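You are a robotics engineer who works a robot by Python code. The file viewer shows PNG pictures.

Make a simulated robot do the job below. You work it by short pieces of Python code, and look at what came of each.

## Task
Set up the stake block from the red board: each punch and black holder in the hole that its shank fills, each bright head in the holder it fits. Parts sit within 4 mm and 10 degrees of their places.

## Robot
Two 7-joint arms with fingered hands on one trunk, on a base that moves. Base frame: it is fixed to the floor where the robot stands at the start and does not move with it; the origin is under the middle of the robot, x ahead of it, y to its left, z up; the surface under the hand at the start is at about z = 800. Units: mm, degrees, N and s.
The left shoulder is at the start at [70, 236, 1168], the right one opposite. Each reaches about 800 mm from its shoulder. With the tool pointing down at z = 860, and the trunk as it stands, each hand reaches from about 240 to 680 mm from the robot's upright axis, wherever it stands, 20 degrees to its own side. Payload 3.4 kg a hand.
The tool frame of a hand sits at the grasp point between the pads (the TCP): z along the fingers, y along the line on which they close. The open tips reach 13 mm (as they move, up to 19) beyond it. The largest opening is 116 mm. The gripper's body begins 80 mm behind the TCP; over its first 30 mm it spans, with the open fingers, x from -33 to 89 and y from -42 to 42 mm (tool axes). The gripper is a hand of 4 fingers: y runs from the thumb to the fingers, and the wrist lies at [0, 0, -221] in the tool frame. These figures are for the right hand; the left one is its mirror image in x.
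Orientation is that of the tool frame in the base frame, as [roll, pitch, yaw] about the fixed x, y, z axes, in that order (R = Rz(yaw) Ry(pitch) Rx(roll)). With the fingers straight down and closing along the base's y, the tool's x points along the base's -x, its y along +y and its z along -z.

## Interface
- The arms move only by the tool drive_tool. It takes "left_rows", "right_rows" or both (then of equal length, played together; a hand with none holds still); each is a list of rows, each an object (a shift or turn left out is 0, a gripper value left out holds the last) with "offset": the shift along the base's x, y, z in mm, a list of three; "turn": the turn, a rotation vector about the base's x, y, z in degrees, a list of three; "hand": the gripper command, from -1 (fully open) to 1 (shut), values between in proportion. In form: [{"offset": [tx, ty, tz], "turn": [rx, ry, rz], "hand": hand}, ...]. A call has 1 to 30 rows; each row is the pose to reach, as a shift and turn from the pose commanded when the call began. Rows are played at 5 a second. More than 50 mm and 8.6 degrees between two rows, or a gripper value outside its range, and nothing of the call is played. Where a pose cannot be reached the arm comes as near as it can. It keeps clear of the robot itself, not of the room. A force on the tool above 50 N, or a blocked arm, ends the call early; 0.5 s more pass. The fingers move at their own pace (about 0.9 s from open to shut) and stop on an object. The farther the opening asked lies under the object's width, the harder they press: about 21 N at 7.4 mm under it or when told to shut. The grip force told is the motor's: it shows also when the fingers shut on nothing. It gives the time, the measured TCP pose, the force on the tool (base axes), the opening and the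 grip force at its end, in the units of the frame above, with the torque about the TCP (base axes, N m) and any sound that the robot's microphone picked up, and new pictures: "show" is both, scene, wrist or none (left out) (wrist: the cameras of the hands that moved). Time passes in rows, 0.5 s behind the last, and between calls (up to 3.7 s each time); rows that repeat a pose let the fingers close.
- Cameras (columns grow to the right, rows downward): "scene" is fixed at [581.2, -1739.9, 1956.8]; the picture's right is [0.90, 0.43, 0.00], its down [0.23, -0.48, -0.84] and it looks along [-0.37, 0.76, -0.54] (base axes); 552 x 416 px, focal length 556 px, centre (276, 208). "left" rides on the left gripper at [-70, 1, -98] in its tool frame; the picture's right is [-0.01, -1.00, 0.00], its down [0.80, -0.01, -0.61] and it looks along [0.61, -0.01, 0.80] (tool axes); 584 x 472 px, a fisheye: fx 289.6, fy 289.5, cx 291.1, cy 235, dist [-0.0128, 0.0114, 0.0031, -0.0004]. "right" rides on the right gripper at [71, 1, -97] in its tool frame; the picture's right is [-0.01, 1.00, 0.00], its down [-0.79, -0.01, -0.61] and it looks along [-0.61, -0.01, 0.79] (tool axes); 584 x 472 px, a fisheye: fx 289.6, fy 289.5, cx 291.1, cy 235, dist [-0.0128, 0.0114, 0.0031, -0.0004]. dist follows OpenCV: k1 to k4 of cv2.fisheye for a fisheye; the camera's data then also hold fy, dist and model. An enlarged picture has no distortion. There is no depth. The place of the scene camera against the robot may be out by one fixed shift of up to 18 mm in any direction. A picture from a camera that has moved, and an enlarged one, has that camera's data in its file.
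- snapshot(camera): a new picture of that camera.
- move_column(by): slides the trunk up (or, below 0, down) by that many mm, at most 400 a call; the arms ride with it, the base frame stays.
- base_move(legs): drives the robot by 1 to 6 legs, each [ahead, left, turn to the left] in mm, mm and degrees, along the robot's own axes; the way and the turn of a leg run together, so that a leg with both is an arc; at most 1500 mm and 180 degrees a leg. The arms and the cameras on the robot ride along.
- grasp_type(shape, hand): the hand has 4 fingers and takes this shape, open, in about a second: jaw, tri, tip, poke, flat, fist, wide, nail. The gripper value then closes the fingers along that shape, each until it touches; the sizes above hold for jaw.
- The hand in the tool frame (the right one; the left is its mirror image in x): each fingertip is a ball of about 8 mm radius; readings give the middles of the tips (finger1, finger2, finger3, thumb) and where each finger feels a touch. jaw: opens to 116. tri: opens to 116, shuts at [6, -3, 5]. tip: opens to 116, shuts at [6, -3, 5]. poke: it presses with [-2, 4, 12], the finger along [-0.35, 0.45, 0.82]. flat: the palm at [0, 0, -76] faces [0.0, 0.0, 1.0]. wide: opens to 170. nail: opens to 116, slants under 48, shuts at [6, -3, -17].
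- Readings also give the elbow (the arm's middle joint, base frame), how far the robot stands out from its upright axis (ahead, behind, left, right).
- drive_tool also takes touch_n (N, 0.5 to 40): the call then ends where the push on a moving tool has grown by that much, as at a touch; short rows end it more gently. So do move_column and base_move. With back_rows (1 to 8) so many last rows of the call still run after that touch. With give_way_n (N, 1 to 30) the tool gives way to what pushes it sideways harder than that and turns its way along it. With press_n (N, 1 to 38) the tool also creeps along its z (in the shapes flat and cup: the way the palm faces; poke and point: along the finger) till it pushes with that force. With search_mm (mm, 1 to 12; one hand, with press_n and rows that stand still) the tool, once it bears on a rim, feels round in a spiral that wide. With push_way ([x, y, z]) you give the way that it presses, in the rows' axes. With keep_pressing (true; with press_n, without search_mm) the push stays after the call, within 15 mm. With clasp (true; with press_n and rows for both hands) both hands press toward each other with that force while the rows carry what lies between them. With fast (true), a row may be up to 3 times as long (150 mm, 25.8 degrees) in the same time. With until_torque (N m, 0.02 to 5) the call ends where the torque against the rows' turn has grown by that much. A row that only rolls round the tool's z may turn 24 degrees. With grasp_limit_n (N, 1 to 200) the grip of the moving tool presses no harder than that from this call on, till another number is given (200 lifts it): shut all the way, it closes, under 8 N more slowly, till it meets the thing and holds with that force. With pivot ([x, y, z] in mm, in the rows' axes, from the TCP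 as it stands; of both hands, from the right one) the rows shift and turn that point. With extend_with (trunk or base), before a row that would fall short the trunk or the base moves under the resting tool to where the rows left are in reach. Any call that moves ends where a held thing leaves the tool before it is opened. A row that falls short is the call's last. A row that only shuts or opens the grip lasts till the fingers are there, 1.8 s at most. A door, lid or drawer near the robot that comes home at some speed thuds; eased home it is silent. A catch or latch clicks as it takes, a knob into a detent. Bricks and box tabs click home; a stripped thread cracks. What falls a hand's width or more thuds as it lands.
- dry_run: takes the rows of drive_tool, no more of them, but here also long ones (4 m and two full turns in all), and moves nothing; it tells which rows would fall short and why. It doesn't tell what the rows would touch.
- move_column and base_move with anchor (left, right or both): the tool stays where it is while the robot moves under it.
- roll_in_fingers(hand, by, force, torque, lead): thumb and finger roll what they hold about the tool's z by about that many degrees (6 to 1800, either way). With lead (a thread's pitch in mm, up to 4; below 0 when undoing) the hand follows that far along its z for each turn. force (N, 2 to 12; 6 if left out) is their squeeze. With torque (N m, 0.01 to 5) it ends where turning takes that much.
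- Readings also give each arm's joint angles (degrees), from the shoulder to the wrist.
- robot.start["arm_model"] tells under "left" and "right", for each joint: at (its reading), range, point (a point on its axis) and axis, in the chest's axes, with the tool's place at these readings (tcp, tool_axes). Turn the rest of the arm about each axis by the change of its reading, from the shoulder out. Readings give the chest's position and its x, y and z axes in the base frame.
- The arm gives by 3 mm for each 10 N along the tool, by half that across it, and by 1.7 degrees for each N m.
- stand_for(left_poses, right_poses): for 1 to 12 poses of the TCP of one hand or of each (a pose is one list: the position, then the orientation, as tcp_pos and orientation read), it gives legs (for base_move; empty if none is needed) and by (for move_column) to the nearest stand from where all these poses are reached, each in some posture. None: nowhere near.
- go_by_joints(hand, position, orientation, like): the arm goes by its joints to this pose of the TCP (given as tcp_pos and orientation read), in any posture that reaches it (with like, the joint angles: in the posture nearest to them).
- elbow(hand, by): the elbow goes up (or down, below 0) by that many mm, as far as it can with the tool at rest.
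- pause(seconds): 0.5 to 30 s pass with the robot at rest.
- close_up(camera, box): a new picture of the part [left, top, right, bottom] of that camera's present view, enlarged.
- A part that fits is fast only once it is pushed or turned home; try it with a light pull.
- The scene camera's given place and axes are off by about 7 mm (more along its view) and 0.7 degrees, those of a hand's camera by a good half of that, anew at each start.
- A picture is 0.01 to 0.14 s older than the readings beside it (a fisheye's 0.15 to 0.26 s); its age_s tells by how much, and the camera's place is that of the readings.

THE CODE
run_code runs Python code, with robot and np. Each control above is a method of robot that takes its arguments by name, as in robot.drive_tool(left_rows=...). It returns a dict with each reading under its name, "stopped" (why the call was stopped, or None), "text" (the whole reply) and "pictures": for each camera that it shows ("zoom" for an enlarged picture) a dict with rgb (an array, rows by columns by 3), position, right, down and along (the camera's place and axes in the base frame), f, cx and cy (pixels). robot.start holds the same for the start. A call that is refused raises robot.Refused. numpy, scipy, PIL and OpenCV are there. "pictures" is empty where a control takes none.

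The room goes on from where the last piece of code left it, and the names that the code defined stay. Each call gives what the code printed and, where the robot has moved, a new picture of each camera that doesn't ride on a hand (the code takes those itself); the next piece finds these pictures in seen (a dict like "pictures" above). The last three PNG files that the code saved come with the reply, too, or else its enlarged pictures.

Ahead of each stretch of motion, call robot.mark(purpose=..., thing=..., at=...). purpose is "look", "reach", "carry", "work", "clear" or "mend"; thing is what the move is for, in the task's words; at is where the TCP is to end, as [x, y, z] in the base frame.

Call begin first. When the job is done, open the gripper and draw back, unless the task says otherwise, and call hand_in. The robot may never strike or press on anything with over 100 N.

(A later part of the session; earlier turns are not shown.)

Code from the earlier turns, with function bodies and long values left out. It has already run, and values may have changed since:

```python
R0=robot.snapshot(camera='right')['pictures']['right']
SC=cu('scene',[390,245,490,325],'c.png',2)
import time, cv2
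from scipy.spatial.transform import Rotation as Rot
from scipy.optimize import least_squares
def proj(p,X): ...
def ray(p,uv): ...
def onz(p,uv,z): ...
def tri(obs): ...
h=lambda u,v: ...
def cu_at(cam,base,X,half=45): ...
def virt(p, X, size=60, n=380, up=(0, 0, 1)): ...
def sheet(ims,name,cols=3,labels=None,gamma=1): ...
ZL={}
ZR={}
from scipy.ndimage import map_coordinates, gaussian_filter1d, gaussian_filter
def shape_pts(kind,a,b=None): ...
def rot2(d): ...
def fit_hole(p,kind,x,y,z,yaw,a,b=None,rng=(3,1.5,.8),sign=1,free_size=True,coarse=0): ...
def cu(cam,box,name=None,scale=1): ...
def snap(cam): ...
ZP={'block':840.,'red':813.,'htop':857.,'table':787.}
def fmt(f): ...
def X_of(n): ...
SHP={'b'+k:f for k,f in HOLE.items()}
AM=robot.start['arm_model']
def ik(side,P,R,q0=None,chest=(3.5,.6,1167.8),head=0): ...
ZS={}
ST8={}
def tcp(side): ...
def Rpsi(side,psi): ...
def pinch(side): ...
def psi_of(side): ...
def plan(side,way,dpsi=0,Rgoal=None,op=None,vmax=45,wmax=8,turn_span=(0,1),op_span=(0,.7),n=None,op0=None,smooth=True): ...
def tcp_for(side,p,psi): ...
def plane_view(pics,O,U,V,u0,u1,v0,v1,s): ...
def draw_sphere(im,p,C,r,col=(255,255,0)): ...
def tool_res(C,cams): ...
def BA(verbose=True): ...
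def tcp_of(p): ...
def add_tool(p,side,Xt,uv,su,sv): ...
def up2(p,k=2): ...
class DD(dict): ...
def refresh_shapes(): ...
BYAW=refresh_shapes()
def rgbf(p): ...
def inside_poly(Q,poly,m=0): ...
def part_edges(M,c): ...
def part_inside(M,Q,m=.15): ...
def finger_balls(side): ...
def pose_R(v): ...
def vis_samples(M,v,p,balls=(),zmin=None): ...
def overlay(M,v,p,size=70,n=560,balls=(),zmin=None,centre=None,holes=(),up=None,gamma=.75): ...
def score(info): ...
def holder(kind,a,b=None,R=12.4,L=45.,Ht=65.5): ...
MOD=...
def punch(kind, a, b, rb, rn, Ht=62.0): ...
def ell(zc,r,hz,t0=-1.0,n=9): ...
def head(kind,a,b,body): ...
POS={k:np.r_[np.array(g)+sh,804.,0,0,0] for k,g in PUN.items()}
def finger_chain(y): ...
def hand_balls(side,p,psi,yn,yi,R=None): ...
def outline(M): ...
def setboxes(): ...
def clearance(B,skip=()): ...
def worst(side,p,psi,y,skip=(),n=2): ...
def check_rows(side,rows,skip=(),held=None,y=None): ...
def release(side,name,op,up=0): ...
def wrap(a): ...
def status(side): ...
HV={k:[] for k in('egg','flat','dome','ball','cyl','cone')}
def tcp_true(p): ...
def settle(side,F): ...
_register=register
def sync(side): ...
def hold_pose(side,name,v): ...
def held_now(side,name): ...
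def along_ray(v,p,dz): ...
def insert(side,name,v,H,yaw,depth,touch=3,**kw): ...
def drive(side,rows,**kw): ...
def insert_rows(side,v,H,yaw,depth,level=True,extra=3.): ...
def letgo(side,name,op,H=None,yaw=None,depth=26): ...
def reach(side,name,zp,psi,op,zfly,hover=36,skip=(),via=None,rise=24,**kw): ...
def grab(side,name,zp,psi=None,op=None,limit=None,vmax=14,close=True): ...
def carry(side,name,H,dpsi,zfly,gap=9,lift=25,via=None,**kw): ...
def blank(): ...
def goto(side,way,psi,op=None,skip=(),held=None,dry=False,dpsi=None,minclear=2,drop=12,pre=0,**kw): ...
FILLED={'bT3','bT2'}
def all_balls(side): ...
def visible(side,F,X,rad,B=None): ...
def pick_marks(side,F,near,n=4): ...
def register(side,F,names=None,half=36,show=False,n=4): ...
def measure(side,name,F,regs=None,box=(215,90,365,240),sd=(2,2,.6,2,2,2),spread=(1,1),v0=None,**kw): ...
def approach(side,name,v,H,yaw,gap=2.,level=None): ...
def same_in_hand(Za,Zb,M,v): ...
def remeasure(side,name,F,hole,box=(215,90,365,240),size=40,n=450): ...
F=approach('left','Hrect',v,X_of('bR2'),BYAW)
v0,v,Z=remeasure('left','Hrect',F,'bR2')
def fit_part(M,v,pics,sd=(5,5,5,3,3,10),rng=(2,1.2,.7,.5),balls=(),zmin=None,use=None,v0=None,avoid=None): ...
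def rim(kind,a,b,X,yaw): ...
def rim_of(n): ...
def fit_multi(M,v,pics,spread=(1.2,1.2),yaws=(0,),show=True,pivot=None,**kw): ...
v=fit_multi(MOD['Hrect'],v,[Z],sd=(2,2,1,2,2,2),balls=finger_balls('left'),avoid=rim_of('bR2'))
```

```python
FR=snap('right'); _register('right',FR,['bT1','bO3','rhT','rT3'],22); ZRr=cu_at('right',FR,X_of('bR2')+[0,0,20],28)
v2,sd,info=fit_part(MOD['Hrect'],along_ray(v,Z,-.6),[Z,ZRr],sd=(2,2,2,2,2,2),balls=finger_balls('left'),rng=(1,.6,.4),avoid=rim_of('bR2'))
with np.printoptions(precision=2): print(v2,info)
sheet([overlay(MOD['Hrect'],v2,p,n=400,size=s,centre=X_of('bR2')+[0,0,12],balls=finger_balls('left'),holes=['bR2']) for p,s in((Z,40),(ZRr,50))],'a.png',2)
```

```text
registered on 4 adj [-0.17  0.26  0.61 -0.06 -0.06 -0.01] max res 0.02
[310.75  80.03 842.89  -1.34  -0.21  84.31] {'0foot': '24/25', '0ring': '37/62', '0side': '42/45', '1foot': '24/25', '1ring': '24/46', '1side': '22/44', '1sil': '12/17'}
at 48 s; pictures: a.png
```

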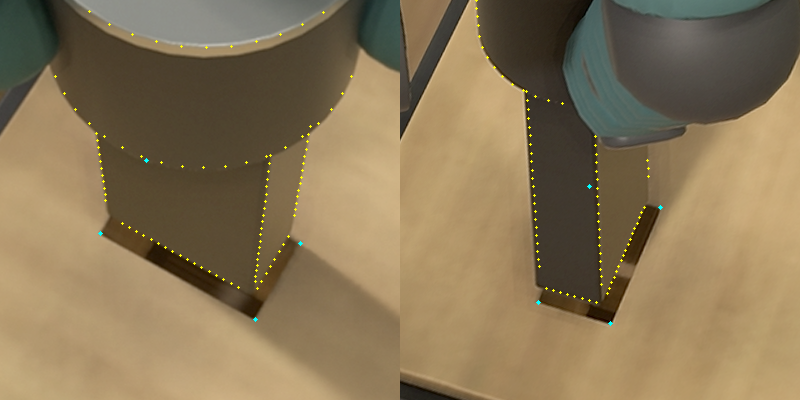

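```python
def holder(kind,a,b=None,R=12.5,L=45.,Ht=66.): return dict(kind=kind,a=a,b=b,L=L,prof=[(L,R),(Ht-.6,R),(Ht,R-.6)],rings=[(L,R),(Ht-.6,R)])
MOD.update({'Hhex':holder('tri',21.9),'Htri':holder('tri',17.3),'Hrect':holder('rect',17.6,8.3),'Hdia':holder('rect',21.8,10.6),'Hsq':holder('rect',19.7),'Hround':holder('round',20)})
F,d=insert('left','Hrect',v2,X_of('bR2'),v2[5],26,level=False)
Z=cu('left',[215,90,365,240],'a.png',.6)
```

```text
clear [(5.7, 'Htri', 13)]
STOP: stopped in row 14 (left hand): the force on the tool changed by as much as was asked; the 
left t 50.9 pinch [313.9  82.1 874.4] psi 26.1 tilt [-1.5  0. ] F [-0.2, 0.8, -0.9] open 13.4 grip 20.8 q [  73.   37.  -89.  132. -106.   92.   30.] tips [[-19.3, 17.3, 4.4], [-19.3, -17.6, 4.3]]
rows 14 foot [311.   81.5 812.6  -0.1  -0.2  84.3] depth 27.3
at 51 s; pictures: scene, a.png
```

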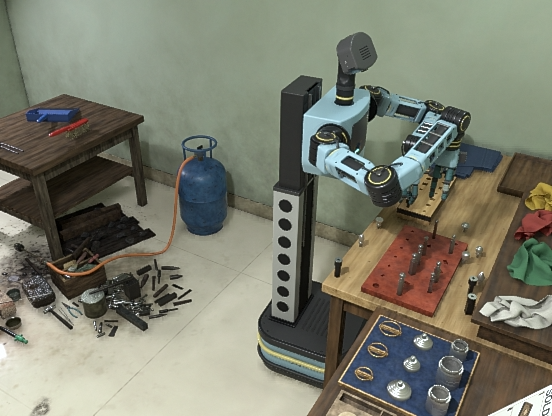

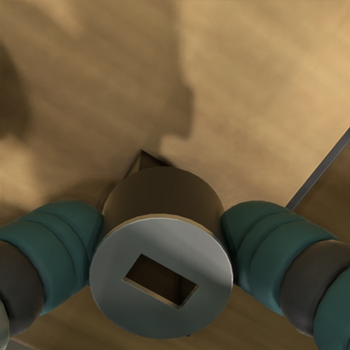

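```python
FILLED.add('bR2')
BA()
BYAW=refresh_shapes(); setboxes()
for k in HV: print(k,[ (p['cam'][0],np.round(p['pos0']).tolist()) for p in HV[k]])
ims=[];lab=[]
for k,idx in(('flat',(0,1,2)),('egg',(0,2)),('dome',(0,2)),('ball',(0,3)),('cyl',(3,)),('cone',(0,1,2,3))):
    for i in idx:
        if i<len(HV[k]): ims.append(overlay(MOD[k],POS[k],HV[k][i],n=300,size=56)); lab.append(k+str(i))
sheet(ims,'a.png',5,lab)
```

```text
left [ 2.72 -4.2   2.46  0.25 -0.01  0.53] sd [0.22 0.7  1.05 0.06 0.06 0.06]
right [-1.42  3.5  -0.45 -0.    0.13  0.11] sd [0.66 1.13 1.08 0.12 0.08 0.08]
{'block': 841.0, 'red': 817.0, 'htop': 862.7, 'table': 796.0} rms 0.32 view rms [0.43 0.39 0.59 0.03 0.03 0.02] bad [] tool [ 0.59 -0.69 -0.2  -0.4 ]
egg [('s', [581.0, -1740.0, 1957.0]), ('l', [366.0, -4.0, 993.0]), ('l', [367.0, 4.0, 958.0])]
flat [('s', [581.0, -1740.0, 1957.0]), ('l', [366.0, -4.0, 993.0]), ('l', [367.0, 4.0, 958.0])]
dome [('s', [581.0, -1740.0, 1957.0]), ('l', [579.0, 184.0, 1208.0]), ('l', [551.0, 50.0, 988.0])]
ball [('s', [581.0, -1740.0, 1957.0]), ('l', [579.0, 184.0, 1208.0]), ('r', [366.0, -144.0, 1180.0]), ('l', [551.0, 50.0, 988.0])]
cyl [('s', [581.0, -1740.0, 1957.0]), ('l', [579.0, 184.0, 1208.0]), ('r', [366.0, -144.0, 1180.0]), ('l', [551.0, 50.0, 988.0])]
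cone [('s', [581.0, -1740.0, 1957.0]), ('l', [579.0, 184.0, 1208.0]), ('r', [366.0, -144.0, 1180.0]), ('l', [551.0, 50.0, 988.0])]
at 51 s; pictures: a.png
```

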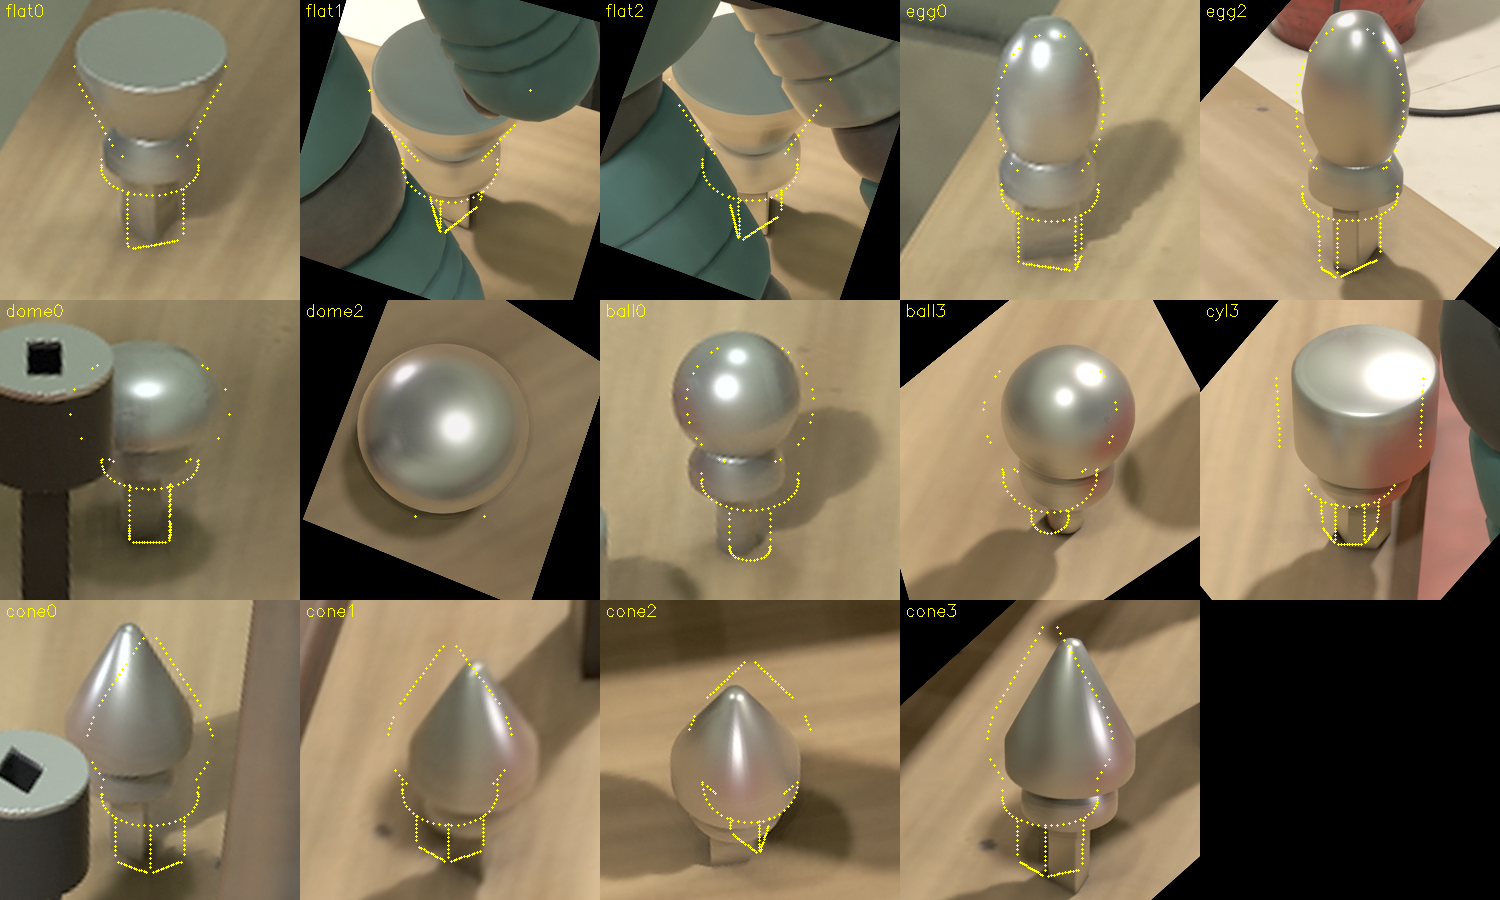

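```python
ZP['table']=797.
mid={'flat':{0:151,1:151,2:150.5},'egg':{0:148,2:155.5},'dome':{0:147,2:143.5},'ball':{0:136,3:168},'cyl':{3:165},'cone':{0:129,1:174.5,2:135.5,3:169.5}}
for k,m in mid.items():
    A=[];b=[]; c=POS[k][:3]+[0,0,MOD[k]['prof'][-1][0]/2]
    for i,u in m.items():
        p=HV[k][i]; w=virt(p,c,56,300); d=ray(w,[u,149.5])[0]; n=np.array([d[1],-d[0]]); n/=np.linalg.norm(n); A.append(n); b.append(n@p['position'][:2])
    if k=='cyl': A.append([1,0]); b.append(POS[k][0]-2.6)
    x=np.linalg.lstsq(np.array(A),np.array(b),rcond=None)[0]; print(k,x,np.array(A)@x-b); POS[k][:3]=[*x,797]
def ruler2(p,v,n=500,size=60):
    w=virt(p,v[:3]+[0,0,25],size,n); im=w['rgb'].copy(); r=w['right']
    for z in range(0,56,5):
        for o in range(-15,16,5):
            u=proj(w,v[:3]+[0,0,z]+o*r)[0]; cv2.circle(im,(int(round(u[0])),int(round(u[1]))),1,(0,255,255) if o else (255,0,0),-1)
        cv2.putText(im,str(z),(int(u[0])+25,int(u[1])+4),0,.4,(0,255,255),1)
    return im
sheet([ruler2(HV[k][i],POS[k]) for k,i in(('flat',0),('egg',2),('dome',0),('ball',3),('cyl',3),('cone',3))],'a.png',3)
```

```text
flat [235.6 -45.1] [ 0. -0.  0.]
egg [ 211.2 -180.8] [-0.  0.]
dome [526.5  67.9] [0. 0.]
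ball [590.  -75.2] [-0.  0.]
cyl [ 552.7 -103. ] [ 0. -0.]
cone [ 613.5 -214.9] [-0.7 -0.5  0.1 -0.2]
at 51 s; pictures: a.png
```

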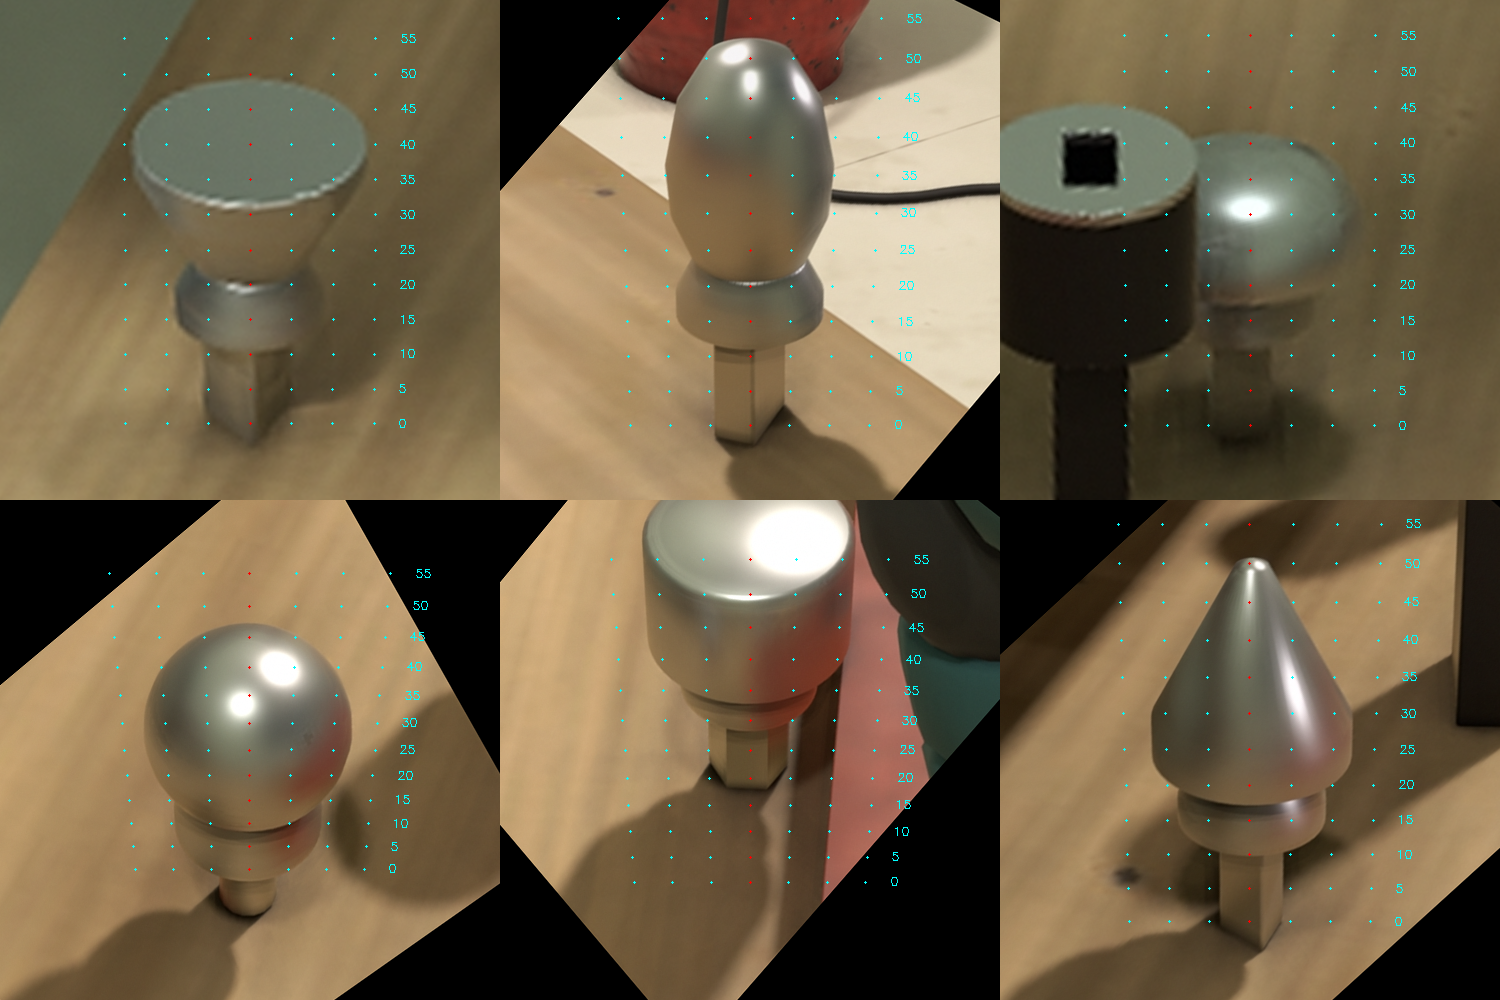

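```python
def head(kind,a,b,body,rings=()): return dict(kind=kind,a=a,b=b,L=16.,prof=[(16,9),(19.5,9),(23.3,6.6)]+body,rings=[(16,9)]+list(rings),step=.6)
MOD.update({'ball':head('round',7.6,None,ell(34.5,12,12,-.95,14)),'egg':head('rect',11,5.4,[(29,9.2),(36,10),(44,8.6),(50,5),(51.5,.01)]),'dome':head('rect',7.6,None,ell(29,14,8.5,-.6,12)),
'flat':head('tri',10.5,None,[(38,14),(39.4,14),(40,13.4)],[(39.4,14)]),'cyl':head('hex',11,None,[(23.5,13),(39,13),(41,11),(42,.01)],[(23.5,13)]),'cone':head('dia',13,7.6,[(23.5,12),(28.5,12),(49,1.8),(50,.01)],[(23.5,12)])})
POS['ball'][:2]=[589.7,-68.5]; POS['cyl'][:2]=[552.8,-123]
def fit_head(k,pics,period,step=6,M=None):
    M=M or MOD[k]; v,_,info=fit_part(M,POS[k],pics,sd=(4,4,.6,.01,.01,.01),rng=(3,2,1,.6),use=['sil','ring']); out=[]
    for y in np.arange(0,period,step):
        u=v.copy(); u[5]=y; w,sd,info=fit_part(M,u,pics,sd=(.15,.15,.3,.01,.01,6),rng=(.8,.5,.4),use=['foot','side']); out.append((score(info),w,info))
    out.sort(key=lambda o:-o[0])
    with np.printoptions(precision=2): print(k,M['kind'],'axis',v[:3],[('%.2f'%o[0],round(o[1][5]%period,1)) for o in out[:5]])
    return out[0][1]
ims=[];lab=[]
for k,per,idx in(('flat',120,(0,1,2)),('egg',180,(0,1,2)),('cyl',60,(0,1,3)),('cone',180,(0,1,2,3)),('ball',1,(0,1,2,3))):
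    POS[k]=fit_head(k,[HV[k][i] for i in idx],per)
    for i in idx:
        if k!='ball' or i>1: ims.append(overlay(MOD[k],POS[k],HV[k][i],n=300,size=36,centre=POS[k][:3]+[0,0,13])); lab.append(k+str(i))
sheet(ims,'a.png',5,lab)
```

```text
flat tri axis [235.42 -44.93 797.39] [('0.66', np.float64(46.7)), ('0.66', np.float64(46.8)), ('0.65', np.float64(46.7)), ('0.64', np.float64(46.9)), ('0.60', np.float64(46.5))]
egg rect axis [ 211.07 -180.99  797.24] [('0.79', np.float64(29.3)), ('0.77', np.float64(29.0)), ('0.75', np.float64(29.2)), ('0.74', np.float64(29.1)), ('0.74', np.float64(26.3))]
cyl hex axis [ 552.55 -123.57  797.28] [('0.49', np.float64(57.6)), ('0.48', np.float64(0.1)), ('0.47', np.float64(0.2)), ('0.47', np.float64(57.9)), ('0.38', np.float64(43.8))]
cone dia axis [ 613.28 -214.64  798.27] [('0.46', np.float64(116.5)), ('0.45', np.float64(116.3)), ('0.45', np.float64(116.3)), ('0.44', np.float64(116.3)), ('0.43', np.float64(116.4))]
ball round axis [589.27 -71.46 796.93] [('0.58', np.float64(0.0))]
at 51 s; pictures: a.png
```

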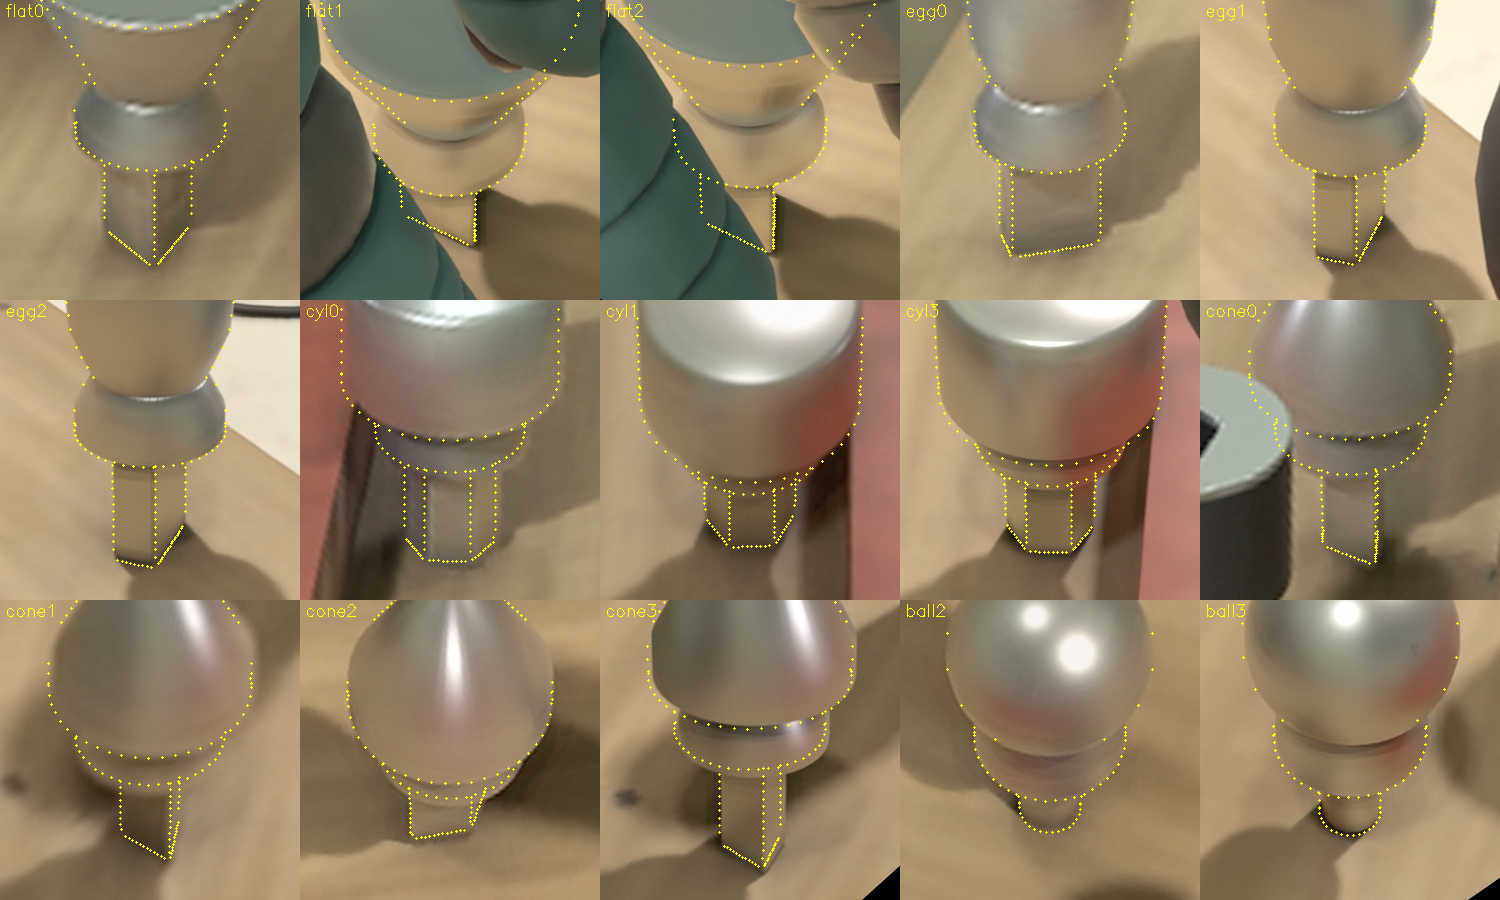

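```python
blank()
for k in('Hhex','Htri'): POS[k][2]=ZP['block']-26
for k in('Hround','dome','Hsq','Hdia'): POS[k][2]=797
F=letgo('left','Hrect',42,X_of('bR2'),BYAW)
reach('left','flat',840.3,-8,44,905,hover=26,dry=True,skip=())
```

```text
given - commanded [ 0.9 -0.7 -0.3]
left t 52.0 pinch [314.8  81.4 874.1] psi 26.0 tilt [-1.5  0.1] F [0.2, 0.6, 0.7] open 42.4 grip 0.1 q [  73.   37.  -89.  132. -106.   92.   30.] tips [[-17.8, 29.5, 4.3], [-18.7, -28.4, 3.4]]
12 rows; clear [(3.8, 'Htri', 0), (6.0, 'Hrect', 1), (21.2, 'flat', 10)]
at 52 s; pictures: scene, a.png
```

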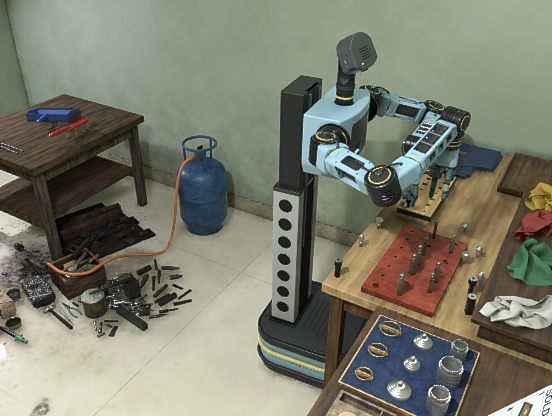

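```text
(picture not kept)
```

```python
blank()
F=reach('left','flat',840.3,-8,44,905,hover=26)
register('left',F,show=True)
Zp=cu_at('left',F,POS['flat'][:3]+[0,0,30],55)
v=fit_multi(MOD['flat'],POS['flat'],[Zp],sd=(4,4,.5,.01,.01,1),balls=finger_balls('left'),spread=(1,1)); print(POS['flat'])
ze=cu_at('left',F,POS['egg'][:3]+[0,0,22],36); HV['egg'].append(ze)
FR=snap('right'); _register('right',FR,['bT1','bO3','rhT','rT3'],22)
ZH=cu_at('right',FR,(X_of('bT2')+X_of('bR2'))/2+[0,0,35],30)
sheet([overlay(MOD['flat'],v,Zp,n=400,size=50),overlay(MOD['egg'],POS['egg'],ze,n=400,size=56),virt(ZH,(X_of('bT2')+X_of('bR2'))/2+[0,0,25],90,400)['rgb']],'a.png',3)
```

```text
12 rows; clear [(3.8, 'Htri', 0), (6.0, 'Hrect', 1), (21.2, 'flat', 10)]
given - commanded [ 0.9 -1.2  0.7]
left t 54.5 pinch [235.6 -45.2 867.2] psi -8.0 tilt [-0.2 -0.2] F [0.4, 0.2, -0.2] open 43.9 grip 0.1 q [  74.    7.  -96.  124. -108.   92.   20.] tips [[-19.5, 30.2, 4.5], [-19.4, -30.5, 4.1]]
[] registered on 0 adj [0. 0. 0. 0. 0. 0.] max res 0.00
0.85 [235.28 -45.85 797.17  -0.    -0.    46.81]
0.71 [234.62 -45.82 796.53  -0.    -0.    46.88]
{'0foot': '1/1', '0ring': '55/62', '0side': '0/3', '0sil': '2/2'}
[235.6 -44.7 797.5  -0.   -0.   46.7]
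registered on 4 adj [-0.41  0.61 -0.23 -0.03 -0.   -0.03] max res 0.06
at 55 s; pictures: scene, a.png
```

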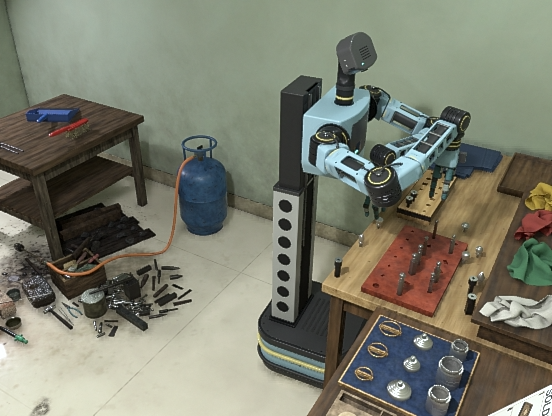

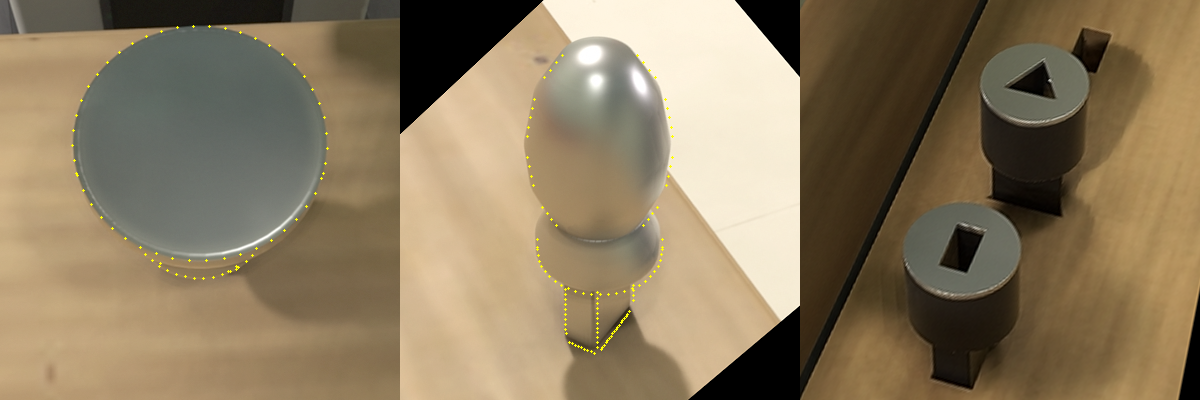

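```python
SK={'Hhex':('hex',11.68+.3,None,90),'Htri':('tri',12,None,0),'Hrect':('rect',11.6,5.9,0),'Hdia':('dia',14.6,9,0),'Hsq':('rect',8.3,None,0),'Hround':('round',8.3,None,0)}
def fit_holder(k,pics,balls=(),show=True,sd=(.7,.7,.4,2,2,2)):
    v=fit_multi(MOD[k],POS[k],pics,sd=sd,balls=balls,zmin=ZP['block']+1,spread=(1,1),show=show); top=v[:3]+pose_R(v)@[0,0,66]; kind,a,b,dy=SK[k]
    gs=[fit_hole(p,kind,*top,v[5]+dy,a,b,coarse=1.2,rng=(.8,.6,.5)) for p in pics]
    with np.printoptions(precision=2): print(k,'top',top,[fmt(g) for g in gs])
    return v,top,gs
ims=[]
for k in('Htri','Hrect'):
    v_,top,gs=fit_holder(k,[ZH]); POS[k]=v_; ims.append(overlay(MOD[k],v_,ZH,n=350,size=50,centre=top-[0,0,12],zmin=ZP['block']))
sheet(ims,'a.png',2)
POS['flat']=v.copy(); POS['flat'][5]=46.7
def grab(side,name,zp,psi=None,op=None,limit=None,vmax=14,close=True):
    T=POS[name]; p=pinch(side); c=T[:3]+pose_R(T)@[0,0,zp-5-T[2]]; tgt=np.r_[c[:2],zp]
    rows=plan(side,[[tgt[0],tgt[1],p[2]-.45*(p[2]-zp)],tgt],dpsi=0 if psi is None else wrap(psi-psi_of(side)),vmax=vmax,op=op,op_span=(0,.3),turn_span=(0,.5))
    c=check_rows(side,rows,(name,)); print('clear',c); assert c[0][0]>1.5
    last={k:v for k,v in rows[-1].items() if k!='hand'}; rows+=[dict(last)]+([dict(last,hand=1.0)]*5 if close else [])
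    r=drive(side,rows,**({'grasp_limit_n':limit} if limit else {})); F=sync(side); status(side); print([l for l in r['text'].split('\n') if side+'_touch' in l]); return F
F=grab('left','flat',v[2]+38.6+5,limit=13)
Z=cu('left',[215,110,365,260]); p=pinch('left')
v=fit_multi(MOD['flat'],[p[0],p[1],p[2]-43.6,0,0,46.7],[Z],sd=(3,3,1,3,3,1),balls=finger_balls('left'))
sheet(ims+[overlay(MOD['flat'],v,Z,n=350,size=50,balls=finger_balls('left'))],'a.png',3)
```

```text
0.75 [316.69 131.23 814.94   0.29  -1.19  83.89]
{'0ring': '58/74', '0side': '14/14', '0sil': '14/26'}
Htri top [317.02 129.86 880.92] ['x=317.30 y=129.42 z=880.92 yaw=84.13 a=11.34 q=0.97']
0.69 [310.75  82.04 814.89   0.65  -1.77  85.21]
{'0ring': '64/74', '0side': '8/15', '0sil': '7/26'}
Hrect top [311.5   80.   880.85] ['x=311.54 y=79.89 z=880.85 yaw=83.76 a=11.40 b=6.13 q=0.94']
clear [(31.8, 'table', 3)]
given - commanded [-1.   0.6  1.2]
left t 58.0 pinch [233.4 -44.1 841.1] psi -8.0 tilt [-0.3 -0.2] F [-0.4, 0.4, 1.0] open 12.6 grip 11.4 q [  72.    7. -100.  123. -112.   90.   20.] tips [[-18.9, 20.3, 5.0], [-19.3, -21.1, 5.7]]
['left_touch: [[-19.4, 14.2, 4.3], -, -, [-19.7, -13.6, 5.2]]']
0.89 [234.38 -44.62 798.52  -1.18   0.9   46.53]
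0.82 [234.32 -44.21 798.4   -1.17   0.28  46.46]
{'0foot': '17/17', '0ring': '54/58', '0side': '4/9'}
at 58 s; pictures: scene, a.png
```

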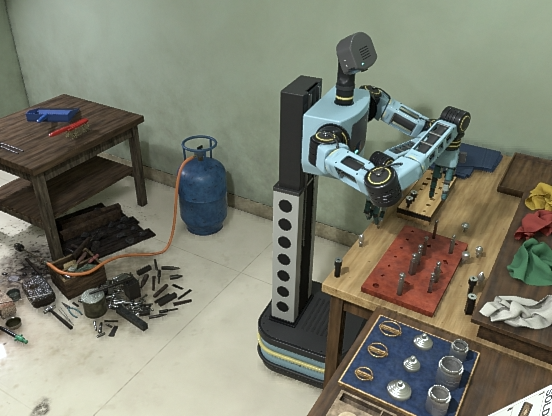

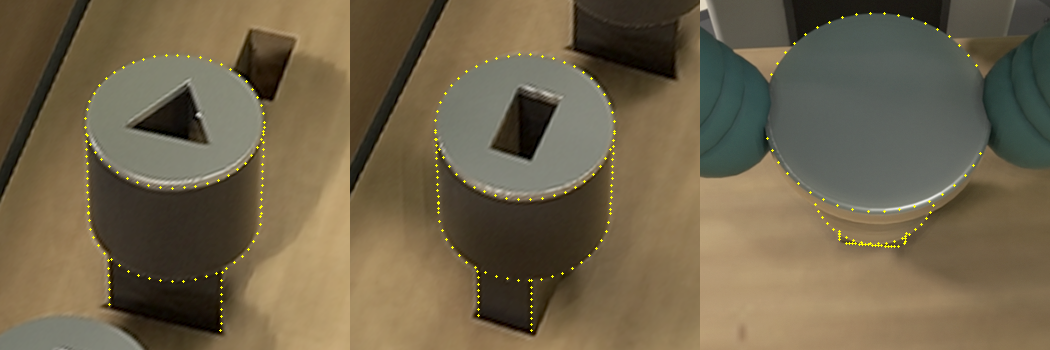

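```python
blank()
hold_pose('left','flat',v)
SOC={'Htri':np.array([317.1,129.7,881.]),'Hrect':np.array([311.5,79.9,880.9])}
F=carry('left','flat',SOC['Htri'],84.1-46.6,897,lift=45)
def stereo(side,name,F,obs,H,box=(215,110,365,260),half=28,sd=(2,2,.8,2,2,1.5),avoid=None,size=50,multi=True,ohalf=22):
    POS[name]=held_now(side,name); register(side,F); Z=cu(side,box); v0=held_now(side,name); pics=[Z]
    if obs:
        FO=snap(obs); names=pick_marks2(obs,side,FO,H); print(names,end=' '); _register(obs,FO,names,ohalf); pics.append(cu_at(obs,FO,v0[:3]+[0,0,12],half))
    B=[(b[:3],b[3]) for b in all_hand(side)]
    if multi: v=fit_multi(MOD[name],v0,pics,sd=sd,balls=B,spread=(1,1),avoid=avoid)
    else:
        v,_,info=fit_part(MOD[name],v0,pics,sd=sd,balls=B,rng=(.8,.5,.4),avoid=avoid); print('%.2f'%score(info),info)
    with np.printoptions(precision=2): print('carried',v0,'\nfitted ',v,'\nerr',v[:3]-H)
    return v,pics
def all_hand(side):
    t=np.abs(np.array(ST8[side+'_fingertips'])[:,1]); P,R=tcp(side); return hand_balls(side,pinch(side),0,(t[0]+t[3])/2,(t[1]+t[2])/2,R)[:-1]
def pick_marks2(obs,side,FO,H,n=4):
    B=np.r_[all_balls(side),all_hand(obs)]; c=[k for k in SHP if k[0] in'br' and k not in FILLED and visible(obs,FO,X_of(k),SHP[k]['a']/2,B) and -ray(FO,proj(FO,X_of(k)))[0][2]>.3]
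    return sorted(c,key=lambda k:np.linalg.norm(X_of(k)[:2]-H[:2]))[:n]
def show2(name,v,pics,side,H,size=46,n=450,hk=None,holes=()):
    B=[(b[:3],b[3]) for b in all_hand(side)]; ims=[]
    for p in pics:
        c=H+[0,0,14]; im=overlay(MOD[name],v,p,n=n,size=size,centre=c,balls=B,holes=holes)
        if hk:
            w=virt(p,c,size,n); kind,a,b,dy=SK[hk]; Q=shape_pts(kind,a,b)@rot2(POS[hk][5]+dy).T; t=np.arange(24)*np.pi/12; Q=np.r_[Q,12.2*np.c_[np.cos(t),np.sin(t)]]
            for u in proj(w,np.c_[Q,np.zeros(len(Q))]+H): cv2.circle(im,(int(round(u[0])),int(round(u[1]))),2,(0,255,255),-1)
        ims.append(im)
    sheet(ims,'a.png',len(ims))
POS['Htri'][5]=84.1; POS['Hrect'][5]=84.0
v,pics=stereo('left','flat',F,'right',SOC['Htri']); show2('flat',v,pics,'left',SOC['Htri'],hk='Htri')
```

```text
14 rows; clear [(9.1, 'held-Htri', 12), (22.1, 'held-Hrect', 6), (35.5, 'table', 0), (39.0, 'Htri', 12)]
given - commanded [ 0.6 -0.2 -0.2]
left t 61.0 pinch [317.6 128.8 931.3] psi 29.5 tilt [-0.1  0.4] F [-0.2, 0.2, -0.8] open 13.9 grip 13.1 q [ 78.  48. -82. 139. -96.  96.  30.] tips [[-19.1, 18.8, 3.8], [-18.9, -18.1, 4.9]]
['bR1', 'bO3', 'bT1', 'bS1'] registered on 4 adj [-0.22  0.32 -1.53  0.    0.01 -0.02] max res 0.05
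['bO3', 'bT1', 'bS3', 'bO1'] registered on 4 adj [ 1.2  -0.39 -0.4   0.07  0.03  0.02] max res 0.09
0.83 [320.42 128.52 891.22  -2.15   2.97  83.35]
0.83 [320.35 128.69 891.13  -2.09   2.69  83.71]
{'0foot': '17/17', '0ring': '53/57', '0side': '3/8', '0sil': '1/1', '1foot': '15/18', '1ring': '23/34', '1side': '17/20', '1sil': '11/13'}
carried [319.19 129.99 890.1   -1.5   -0.76  84.05] 
fitted  [320.42 128.52 891.22  -2.15   2.97  83.35] 
err [ 3.32 -1.18 10.22]
at 61 s; pictures: scene, a.png
```

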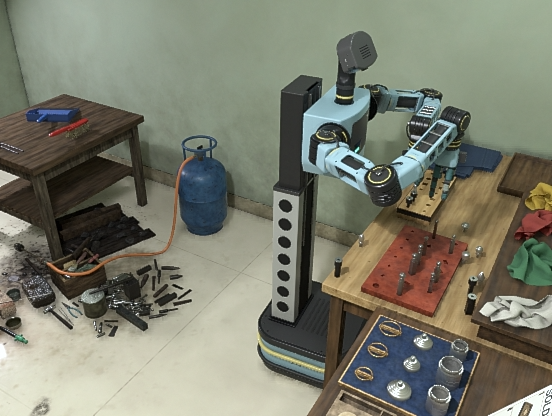

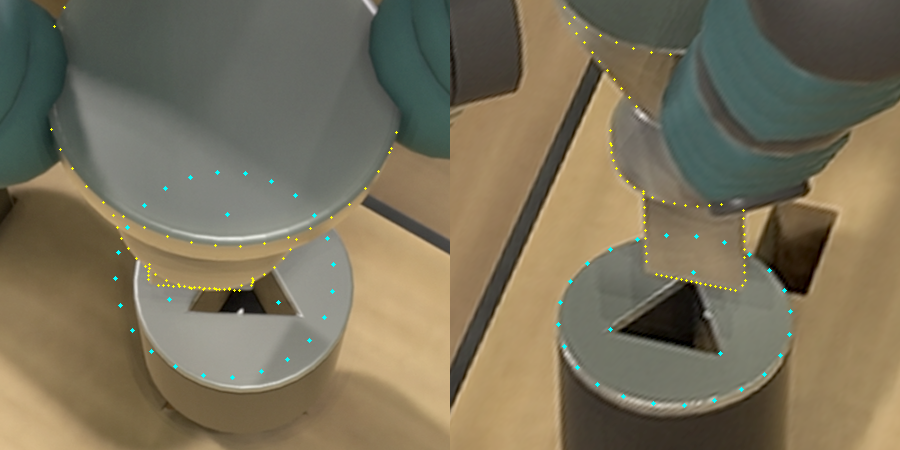

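```python
def part_balls(k,v):
    return [(v[:3]+pose_R(v)@[0,0,z],r*1.02+.3) for z,r in outline(MOD[k])[::2] if r>2]
def part_occl(M,v):
    def f(W,cpos):
        R=pose_R(v); d=cpos-W; d/=np.linalg.norm(d,axis=1)[:,None]; Q=(W[:,None]+d[:,None]*np.arange(.5,90,.7)[None,:,None]-v[:3])@R
        return part_inside(M,Q,-.7).any(1)
    return f
OCC=[]
_vs=vis_samples
def vis_samples(M,v,p,balls=(),zmin=None):
    S,T,K=_vs(M,v,p,balls,zmin)
    for f in OCC:
        if len(S): ok=~f(S@pose_R(v).T+v[:3],p['position']); S,T,K=S[ok],T[ok],K[ok]
    return S,T,K
def fit_socket(hk,name,v,pics,side,sd=(.7,.7,2,2,2,.5),multi=True):
    B=[(b[:3],b[3]) for b in all_hand(side)]; OCC[:]=[part_occl(MOD[name],v)] if name else []
    try:
        if multi: w=fit_multi(MOD[hk],POS[hk],pics,sd=sd,balls=B,zmin=ZP['block']+1,spread=(1.2,1.2),use=['ring','sil'])
        else: w,_,info=fit_part(MOD[hk],POS[hk],pics,sd=sd,balls=B,zmin=ZP['block']+1,use=['ring','sil'],rng=(.8,.5,.4)); print(info)
    finally: OCC[:]=[]
    POS[hk]=w; top=w[:3]+pose_R(w)@[0,0,66]
    with np.printoptions(precision=2): print(hk,'top',top)
    return top
POS['Htri']=np.r_[X_of('bT2')[:2],813,0,0,84.1]
SOC['Htri']=fit_socket('Htri','flat',v,pics+[ZH],'left')
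show2('flat',v,pics,'left',SOC['Htri'],hk='Htri')
```

```text
0.69 [316.17 131.74 812.89   0.4    0.04  84.1 ]
{'0ring': '45/52', '0sil': '26/26', '1ring': '35/65', '1sil': '21/26', '2ring': '37/65', '2sil': '15/26'}
Htri top [316.63 131.79 878.89]
at 61 s; pictures: a.png
```

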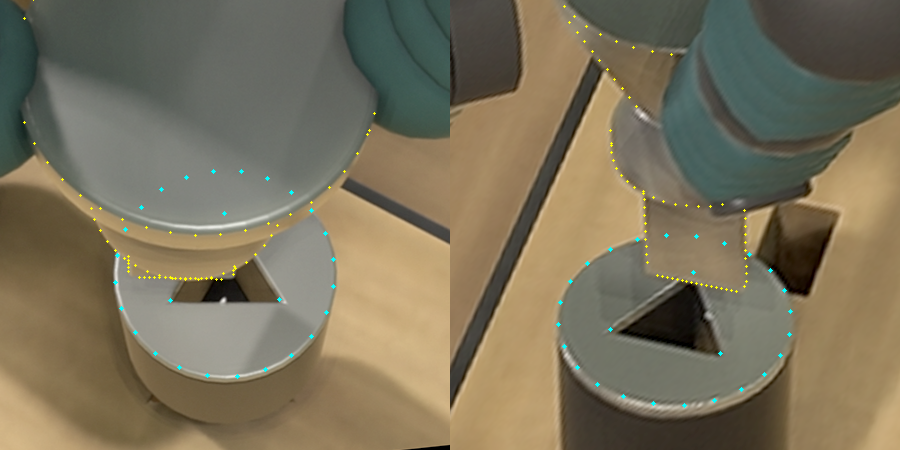

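```python
blank()
DEPTH=28
for k in('Hhex','Hrect'): POS[k][2]=ZP['block']-DEPTH
F=approach('left','flat',v,SOC['Htri'],84.1,gap=2.2)
v,pics=stereo('left','flat',F,'right',SOC['Htri'],sd=(.7,.7,.5,.7,.7,.7),multi=False)
t=fit_socket('Htri','flat',v,pics,'left',sd=(.3,.3,.3,.5,.5,.1),multi=False); print(v[:3]-t)
show2('flat',v,pics,'left',t,hk='Htri')
```

```text
given - commanded [-0.1 -0.2  0.3]
left t 62.2 pinch [314.7 129.8 921.7] psi 30.1 tilt [-2.2  3.3] F [-0.4, 1.1, -0.9] open 14.0 grip 12.6 q [ 78.  46. -84. 137. -96.  98.  31.] tips [[-19.1, 18.8, 3.8], [-18.8, -18.5, 3.9]]
['bR1', 'bO3', 'bT1', 'bS1'] registered on 4 adj [-0.35  0.24 -1.38  0.01 -0.01 -0.02] max res 0.05
['bO3', 'bS3', 'bT1', 'bO1'] registered on 4 adj [ 1.4  -0.49 -0.36  0.08  0.04 -0.  ] max res 0.08
0.72 {'0foot': '14/17', '0ring': '46/58', '0side': '2/9', '0sil': '1/1', '1foot': '16/18', '1ring': '18/32', '1side': '13/17', '1sil': '8/13'}
carried [315.97 131.73 881.47  -0.14   0.04  83.94] 
fitted  [316.01 131.74 881.48  -0.2   -0.08  83.78] 
err [-0.62 -0.05  2.59]
{'0ring': '42/52', '0sil': '25/26', '1ring': '32/62', '1sil': '15/26'}
Htri top [316.62 131.74 878.74]
[-0.6 -0.   2.7]
at 62 s; pictures: scene, a.png
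```

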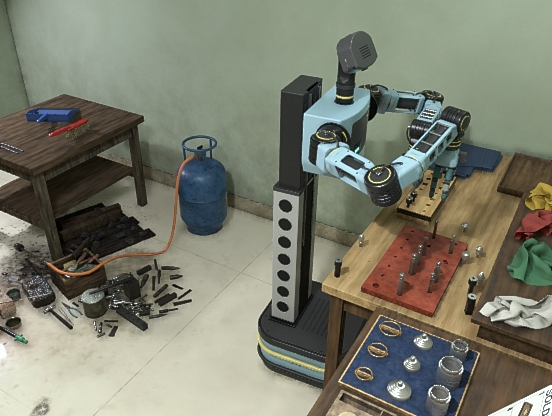

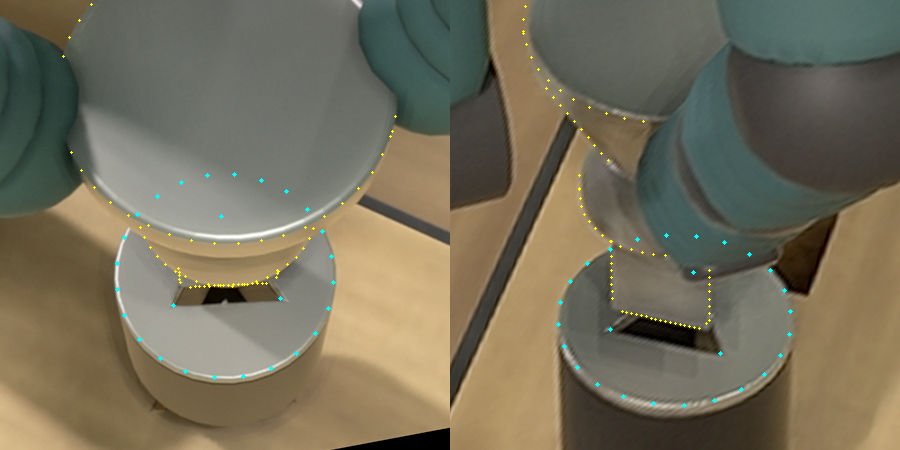

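```python
blank()
F,d=insert('left','flat',v,t+[.1,0,0],v[5],16,level=False)
v,pics=stereo('left','flat',F,'right',t,sd=(1,1,1,1.5,1.5,.1),multi=False); show2('flat',v,pics,'left',t-[0,0,8],size=60,n=400)
```

```text
clear [(8.4, 'Htri', 11)]
STOP: stopped in row 11 (left hand): the force on the tool changed by as much as was asked; the 
left t 64.9 pinch [315.6 130.8 903.8] psi 30.1 tilt [-2.2  3.3] F [-0.4, 0.1, -0.1] open 14.3 grip 12.3 q [  76.   46.  -86.  136. -100.   96.   30.] tips [[-19.1, 18.8, 3.8], [-18.8, -18.5, 3.9]]
rows 12 foot [316.5 132.1 862.3  -0.2  -0.   83.7] depth 16.4
['bR1', 'bO3', 'bT1', 'bS1'] registered on 4 adj [-0.28 -0.36 -0.71  0.02  0.01 -0.02] max res 0.06
['bO3', 'bS3', 'bT1', 'bO1'] registered on 4 adj [ 1.38 -0.46 -0.28  0.07  0.02  0.  ] max res 0.08
0.61 {'0foot': '15/17', '0ring': '50/58', '0side': '2/8', '0sil': '1/1', '1foot': '0/18', '1ring': '14/32', '1side': '5/15', '1sil': '12/13'}
carried [317.05 132.73 862.69  -0.2   -0.06  83.77] 
fitted  [317.68 131.71 863.57  -0.94   0.96  83.77] 
err [  1.05  -0.03 -15.18]
at 65 s; pictures: scene, a.png
```

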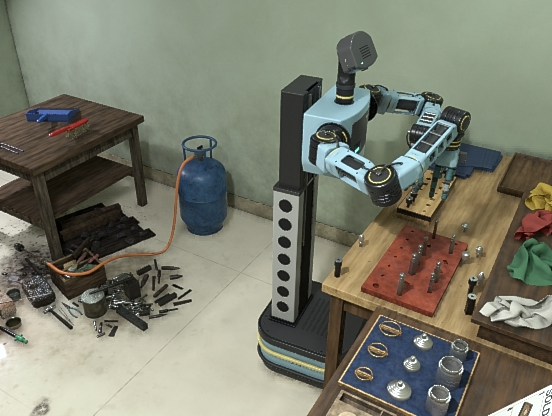

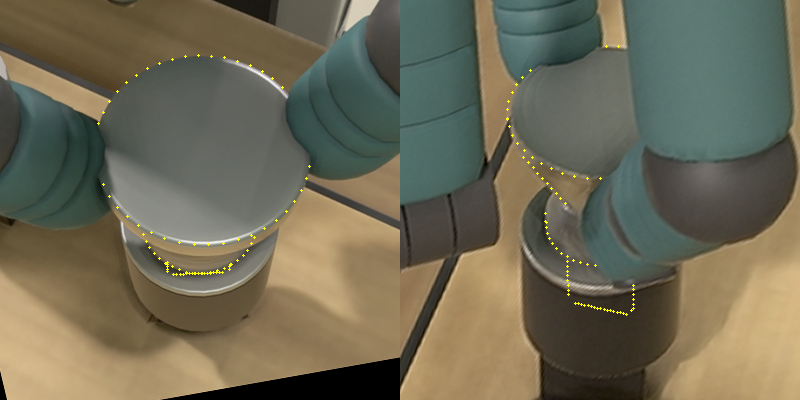

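```python
blank()
POS['flat']=np.r_[t[:2],t[2]-16,0,0,84]
shift=X_of('rhT')[:2]-np.array([356.4,-38.5])
r0=X_of('rhT'); ev=(X_of('rO4')-r0)/6; eu=(X_of('rR2')-r0)/2
for k,(i,j) in dict(O1=(1,0),T1=(1,2),O2=(1,3),S3=(1,4),O3=(1,6),R1=(2,1),S2=(2,4),S1=(2,5)).items(): POS[k]=np.r_[(r0+i*eu+j*ev)[:2],805,0,0,0]
for k,p_ in(('Hsq',ZS['Hsq']),('Hround',ZS['Hround'])):
    c=POS[k]; g=fit_hole(p_,SK[k][0],c[0],c[1],863,20,8.3,coarse=8,rng=(1.5,1.2,1)); print(k,fmt(g))
v_,_,_=fit_part(MOD['Hdia'],POS['Hdia'],[ZL['Hdia'],ZR['Hdia']],sd=(4,4,.5,.01,.01,3),rng=(3,2,1,.6)); POS['Hdia']=v_; print(v_)
best=[]
for y in range(0,90,10):
    w,_,info=fit_part(MOD['Hsq'],np.r_[POS['Hsq'][:5],y],[ZS['Hsq'],ZR['Hsq']],sd=(4,4,.5,.01,.01,8),rng=(4,3,2,1,.6)); best.append((score(info),w))
best.sort(key=lambda a:-a[0]); print(best[:2]); POS['Hsq']=best[0][1]
print('shelf corner top',tri([(SC,h(877,765))]+[(R0,h(340,487))])[0], onz(SC,h(870,800),797),onz(SC,h(877,765),817))
tg=[(POS['Hsq'][:2],861,-10),(POS['Hdia'][:2],861,0),(POS['cone'][:2],828,0),(POS['dome'][:2],831,10),(X_of('bT3')[:2],925,30),(X_of('bS2')[:2],930,10),(X_of('bO4')[:2],915,20),(POS['O3'][:2],892,0),(POS['T1'][:2],930,0),(X_of('bT1')[:2],940,0),(X_of('bR1')[:2],940,0)]
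lo,hi=np.array(AM['right']['range']).T
for bx,by,th in[(0,110,15),(10,110,15),(-20,90,22),(0,90,22),(30,120,10),(60,130,0),(-10,70,28)]:
    out=[]
    for xy,z,ps in tg:
        q,e=ik('right',tcp_for('right',[*xy,z],ps),Rpsi('right',ps),q0=[75,30,-80,80,-95,90,-20],chest=(bx+2,by,1166),head=th); out.append('%d/%d/%d'%(e,q[3],q[1]))
    print(bx,by,th,out)
```

```text
Hsq x=602.05 y=-367.27 yaw=19.02 a=8.12 q=1.00
Hround x=190.07 y=-368.45 yaw=20.00 a=7.96 q=0.88
[ 592.6 -279.7  796.9   -0.    -0.   101.6]
[(np.float64(0.5703883495145631), array([ 602. , -366.8,  796.9,    0. ,    0. ,   19.6])), (np.float64(0.5679611650485437), array([ 602. , -366.8,  796.9,    0. ,    0. ,   19.6]))]
shelf corner top [ 638.5 -368.4  803.6] [[ 614.3 -402.5  797. ]] [[ 613.5 -410.7  817. ]]
0 110 15 ['0/57/74', '0/76/76', '0/74/66', '0/95/42', '0/57/-15', '0/65/-17', '0/84/-5', '0/107/120', '0/133/99', '0/132/48', '0/121/21']
10 110 15 ['0/61/77', '0/80/78', '0/77/68', '0/98/43', '0/60/-14', '0/67/-18', '0/85/-6', '0/108/122', '0/135/101', '0/134/47', '0/122/20']
-20 90 22 ['0/60/82', '0/78/84', '0/76/74', '0/96/49', '0/57/-9', '0/65/-11', '0/83/0', '0/108/128', '0/134/107', '0/132/54', '0/121/27']
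0 90 22 ['0/68/87', '0/85/88', '0/82/78', '0/101/50', '0/62/-8', '0/68/-12', '0/86/0', '0/111/132', '0/138/110', '0/136/53', '0/124/26']
30 120 10 ['0/62/72', '0/80/74', '0/78/64', '0/98/38', '0/60/-19', '5/70/-20', '0/85/-11', '0/109/117', '0/135/96', '0/134/42', '0/123/16']
60 130 0 ['0/59/60', '0/77/61', '0/75/52', '0/95/27', '26/71/-20', '37/82/-20', '2/83/-20', '0/108/106', '0/133/84', '0/131/31', '0/120/5']
-10 70 28 ['0/72/95', '0/88/96', '0/86/85', '0/103/56', '0/62/-3', '0/68/-7', '0/86/3', '0/114/140', '0/140/118', '0/137/58', '0/124/30']
at 65 s; pictures: a.png
```

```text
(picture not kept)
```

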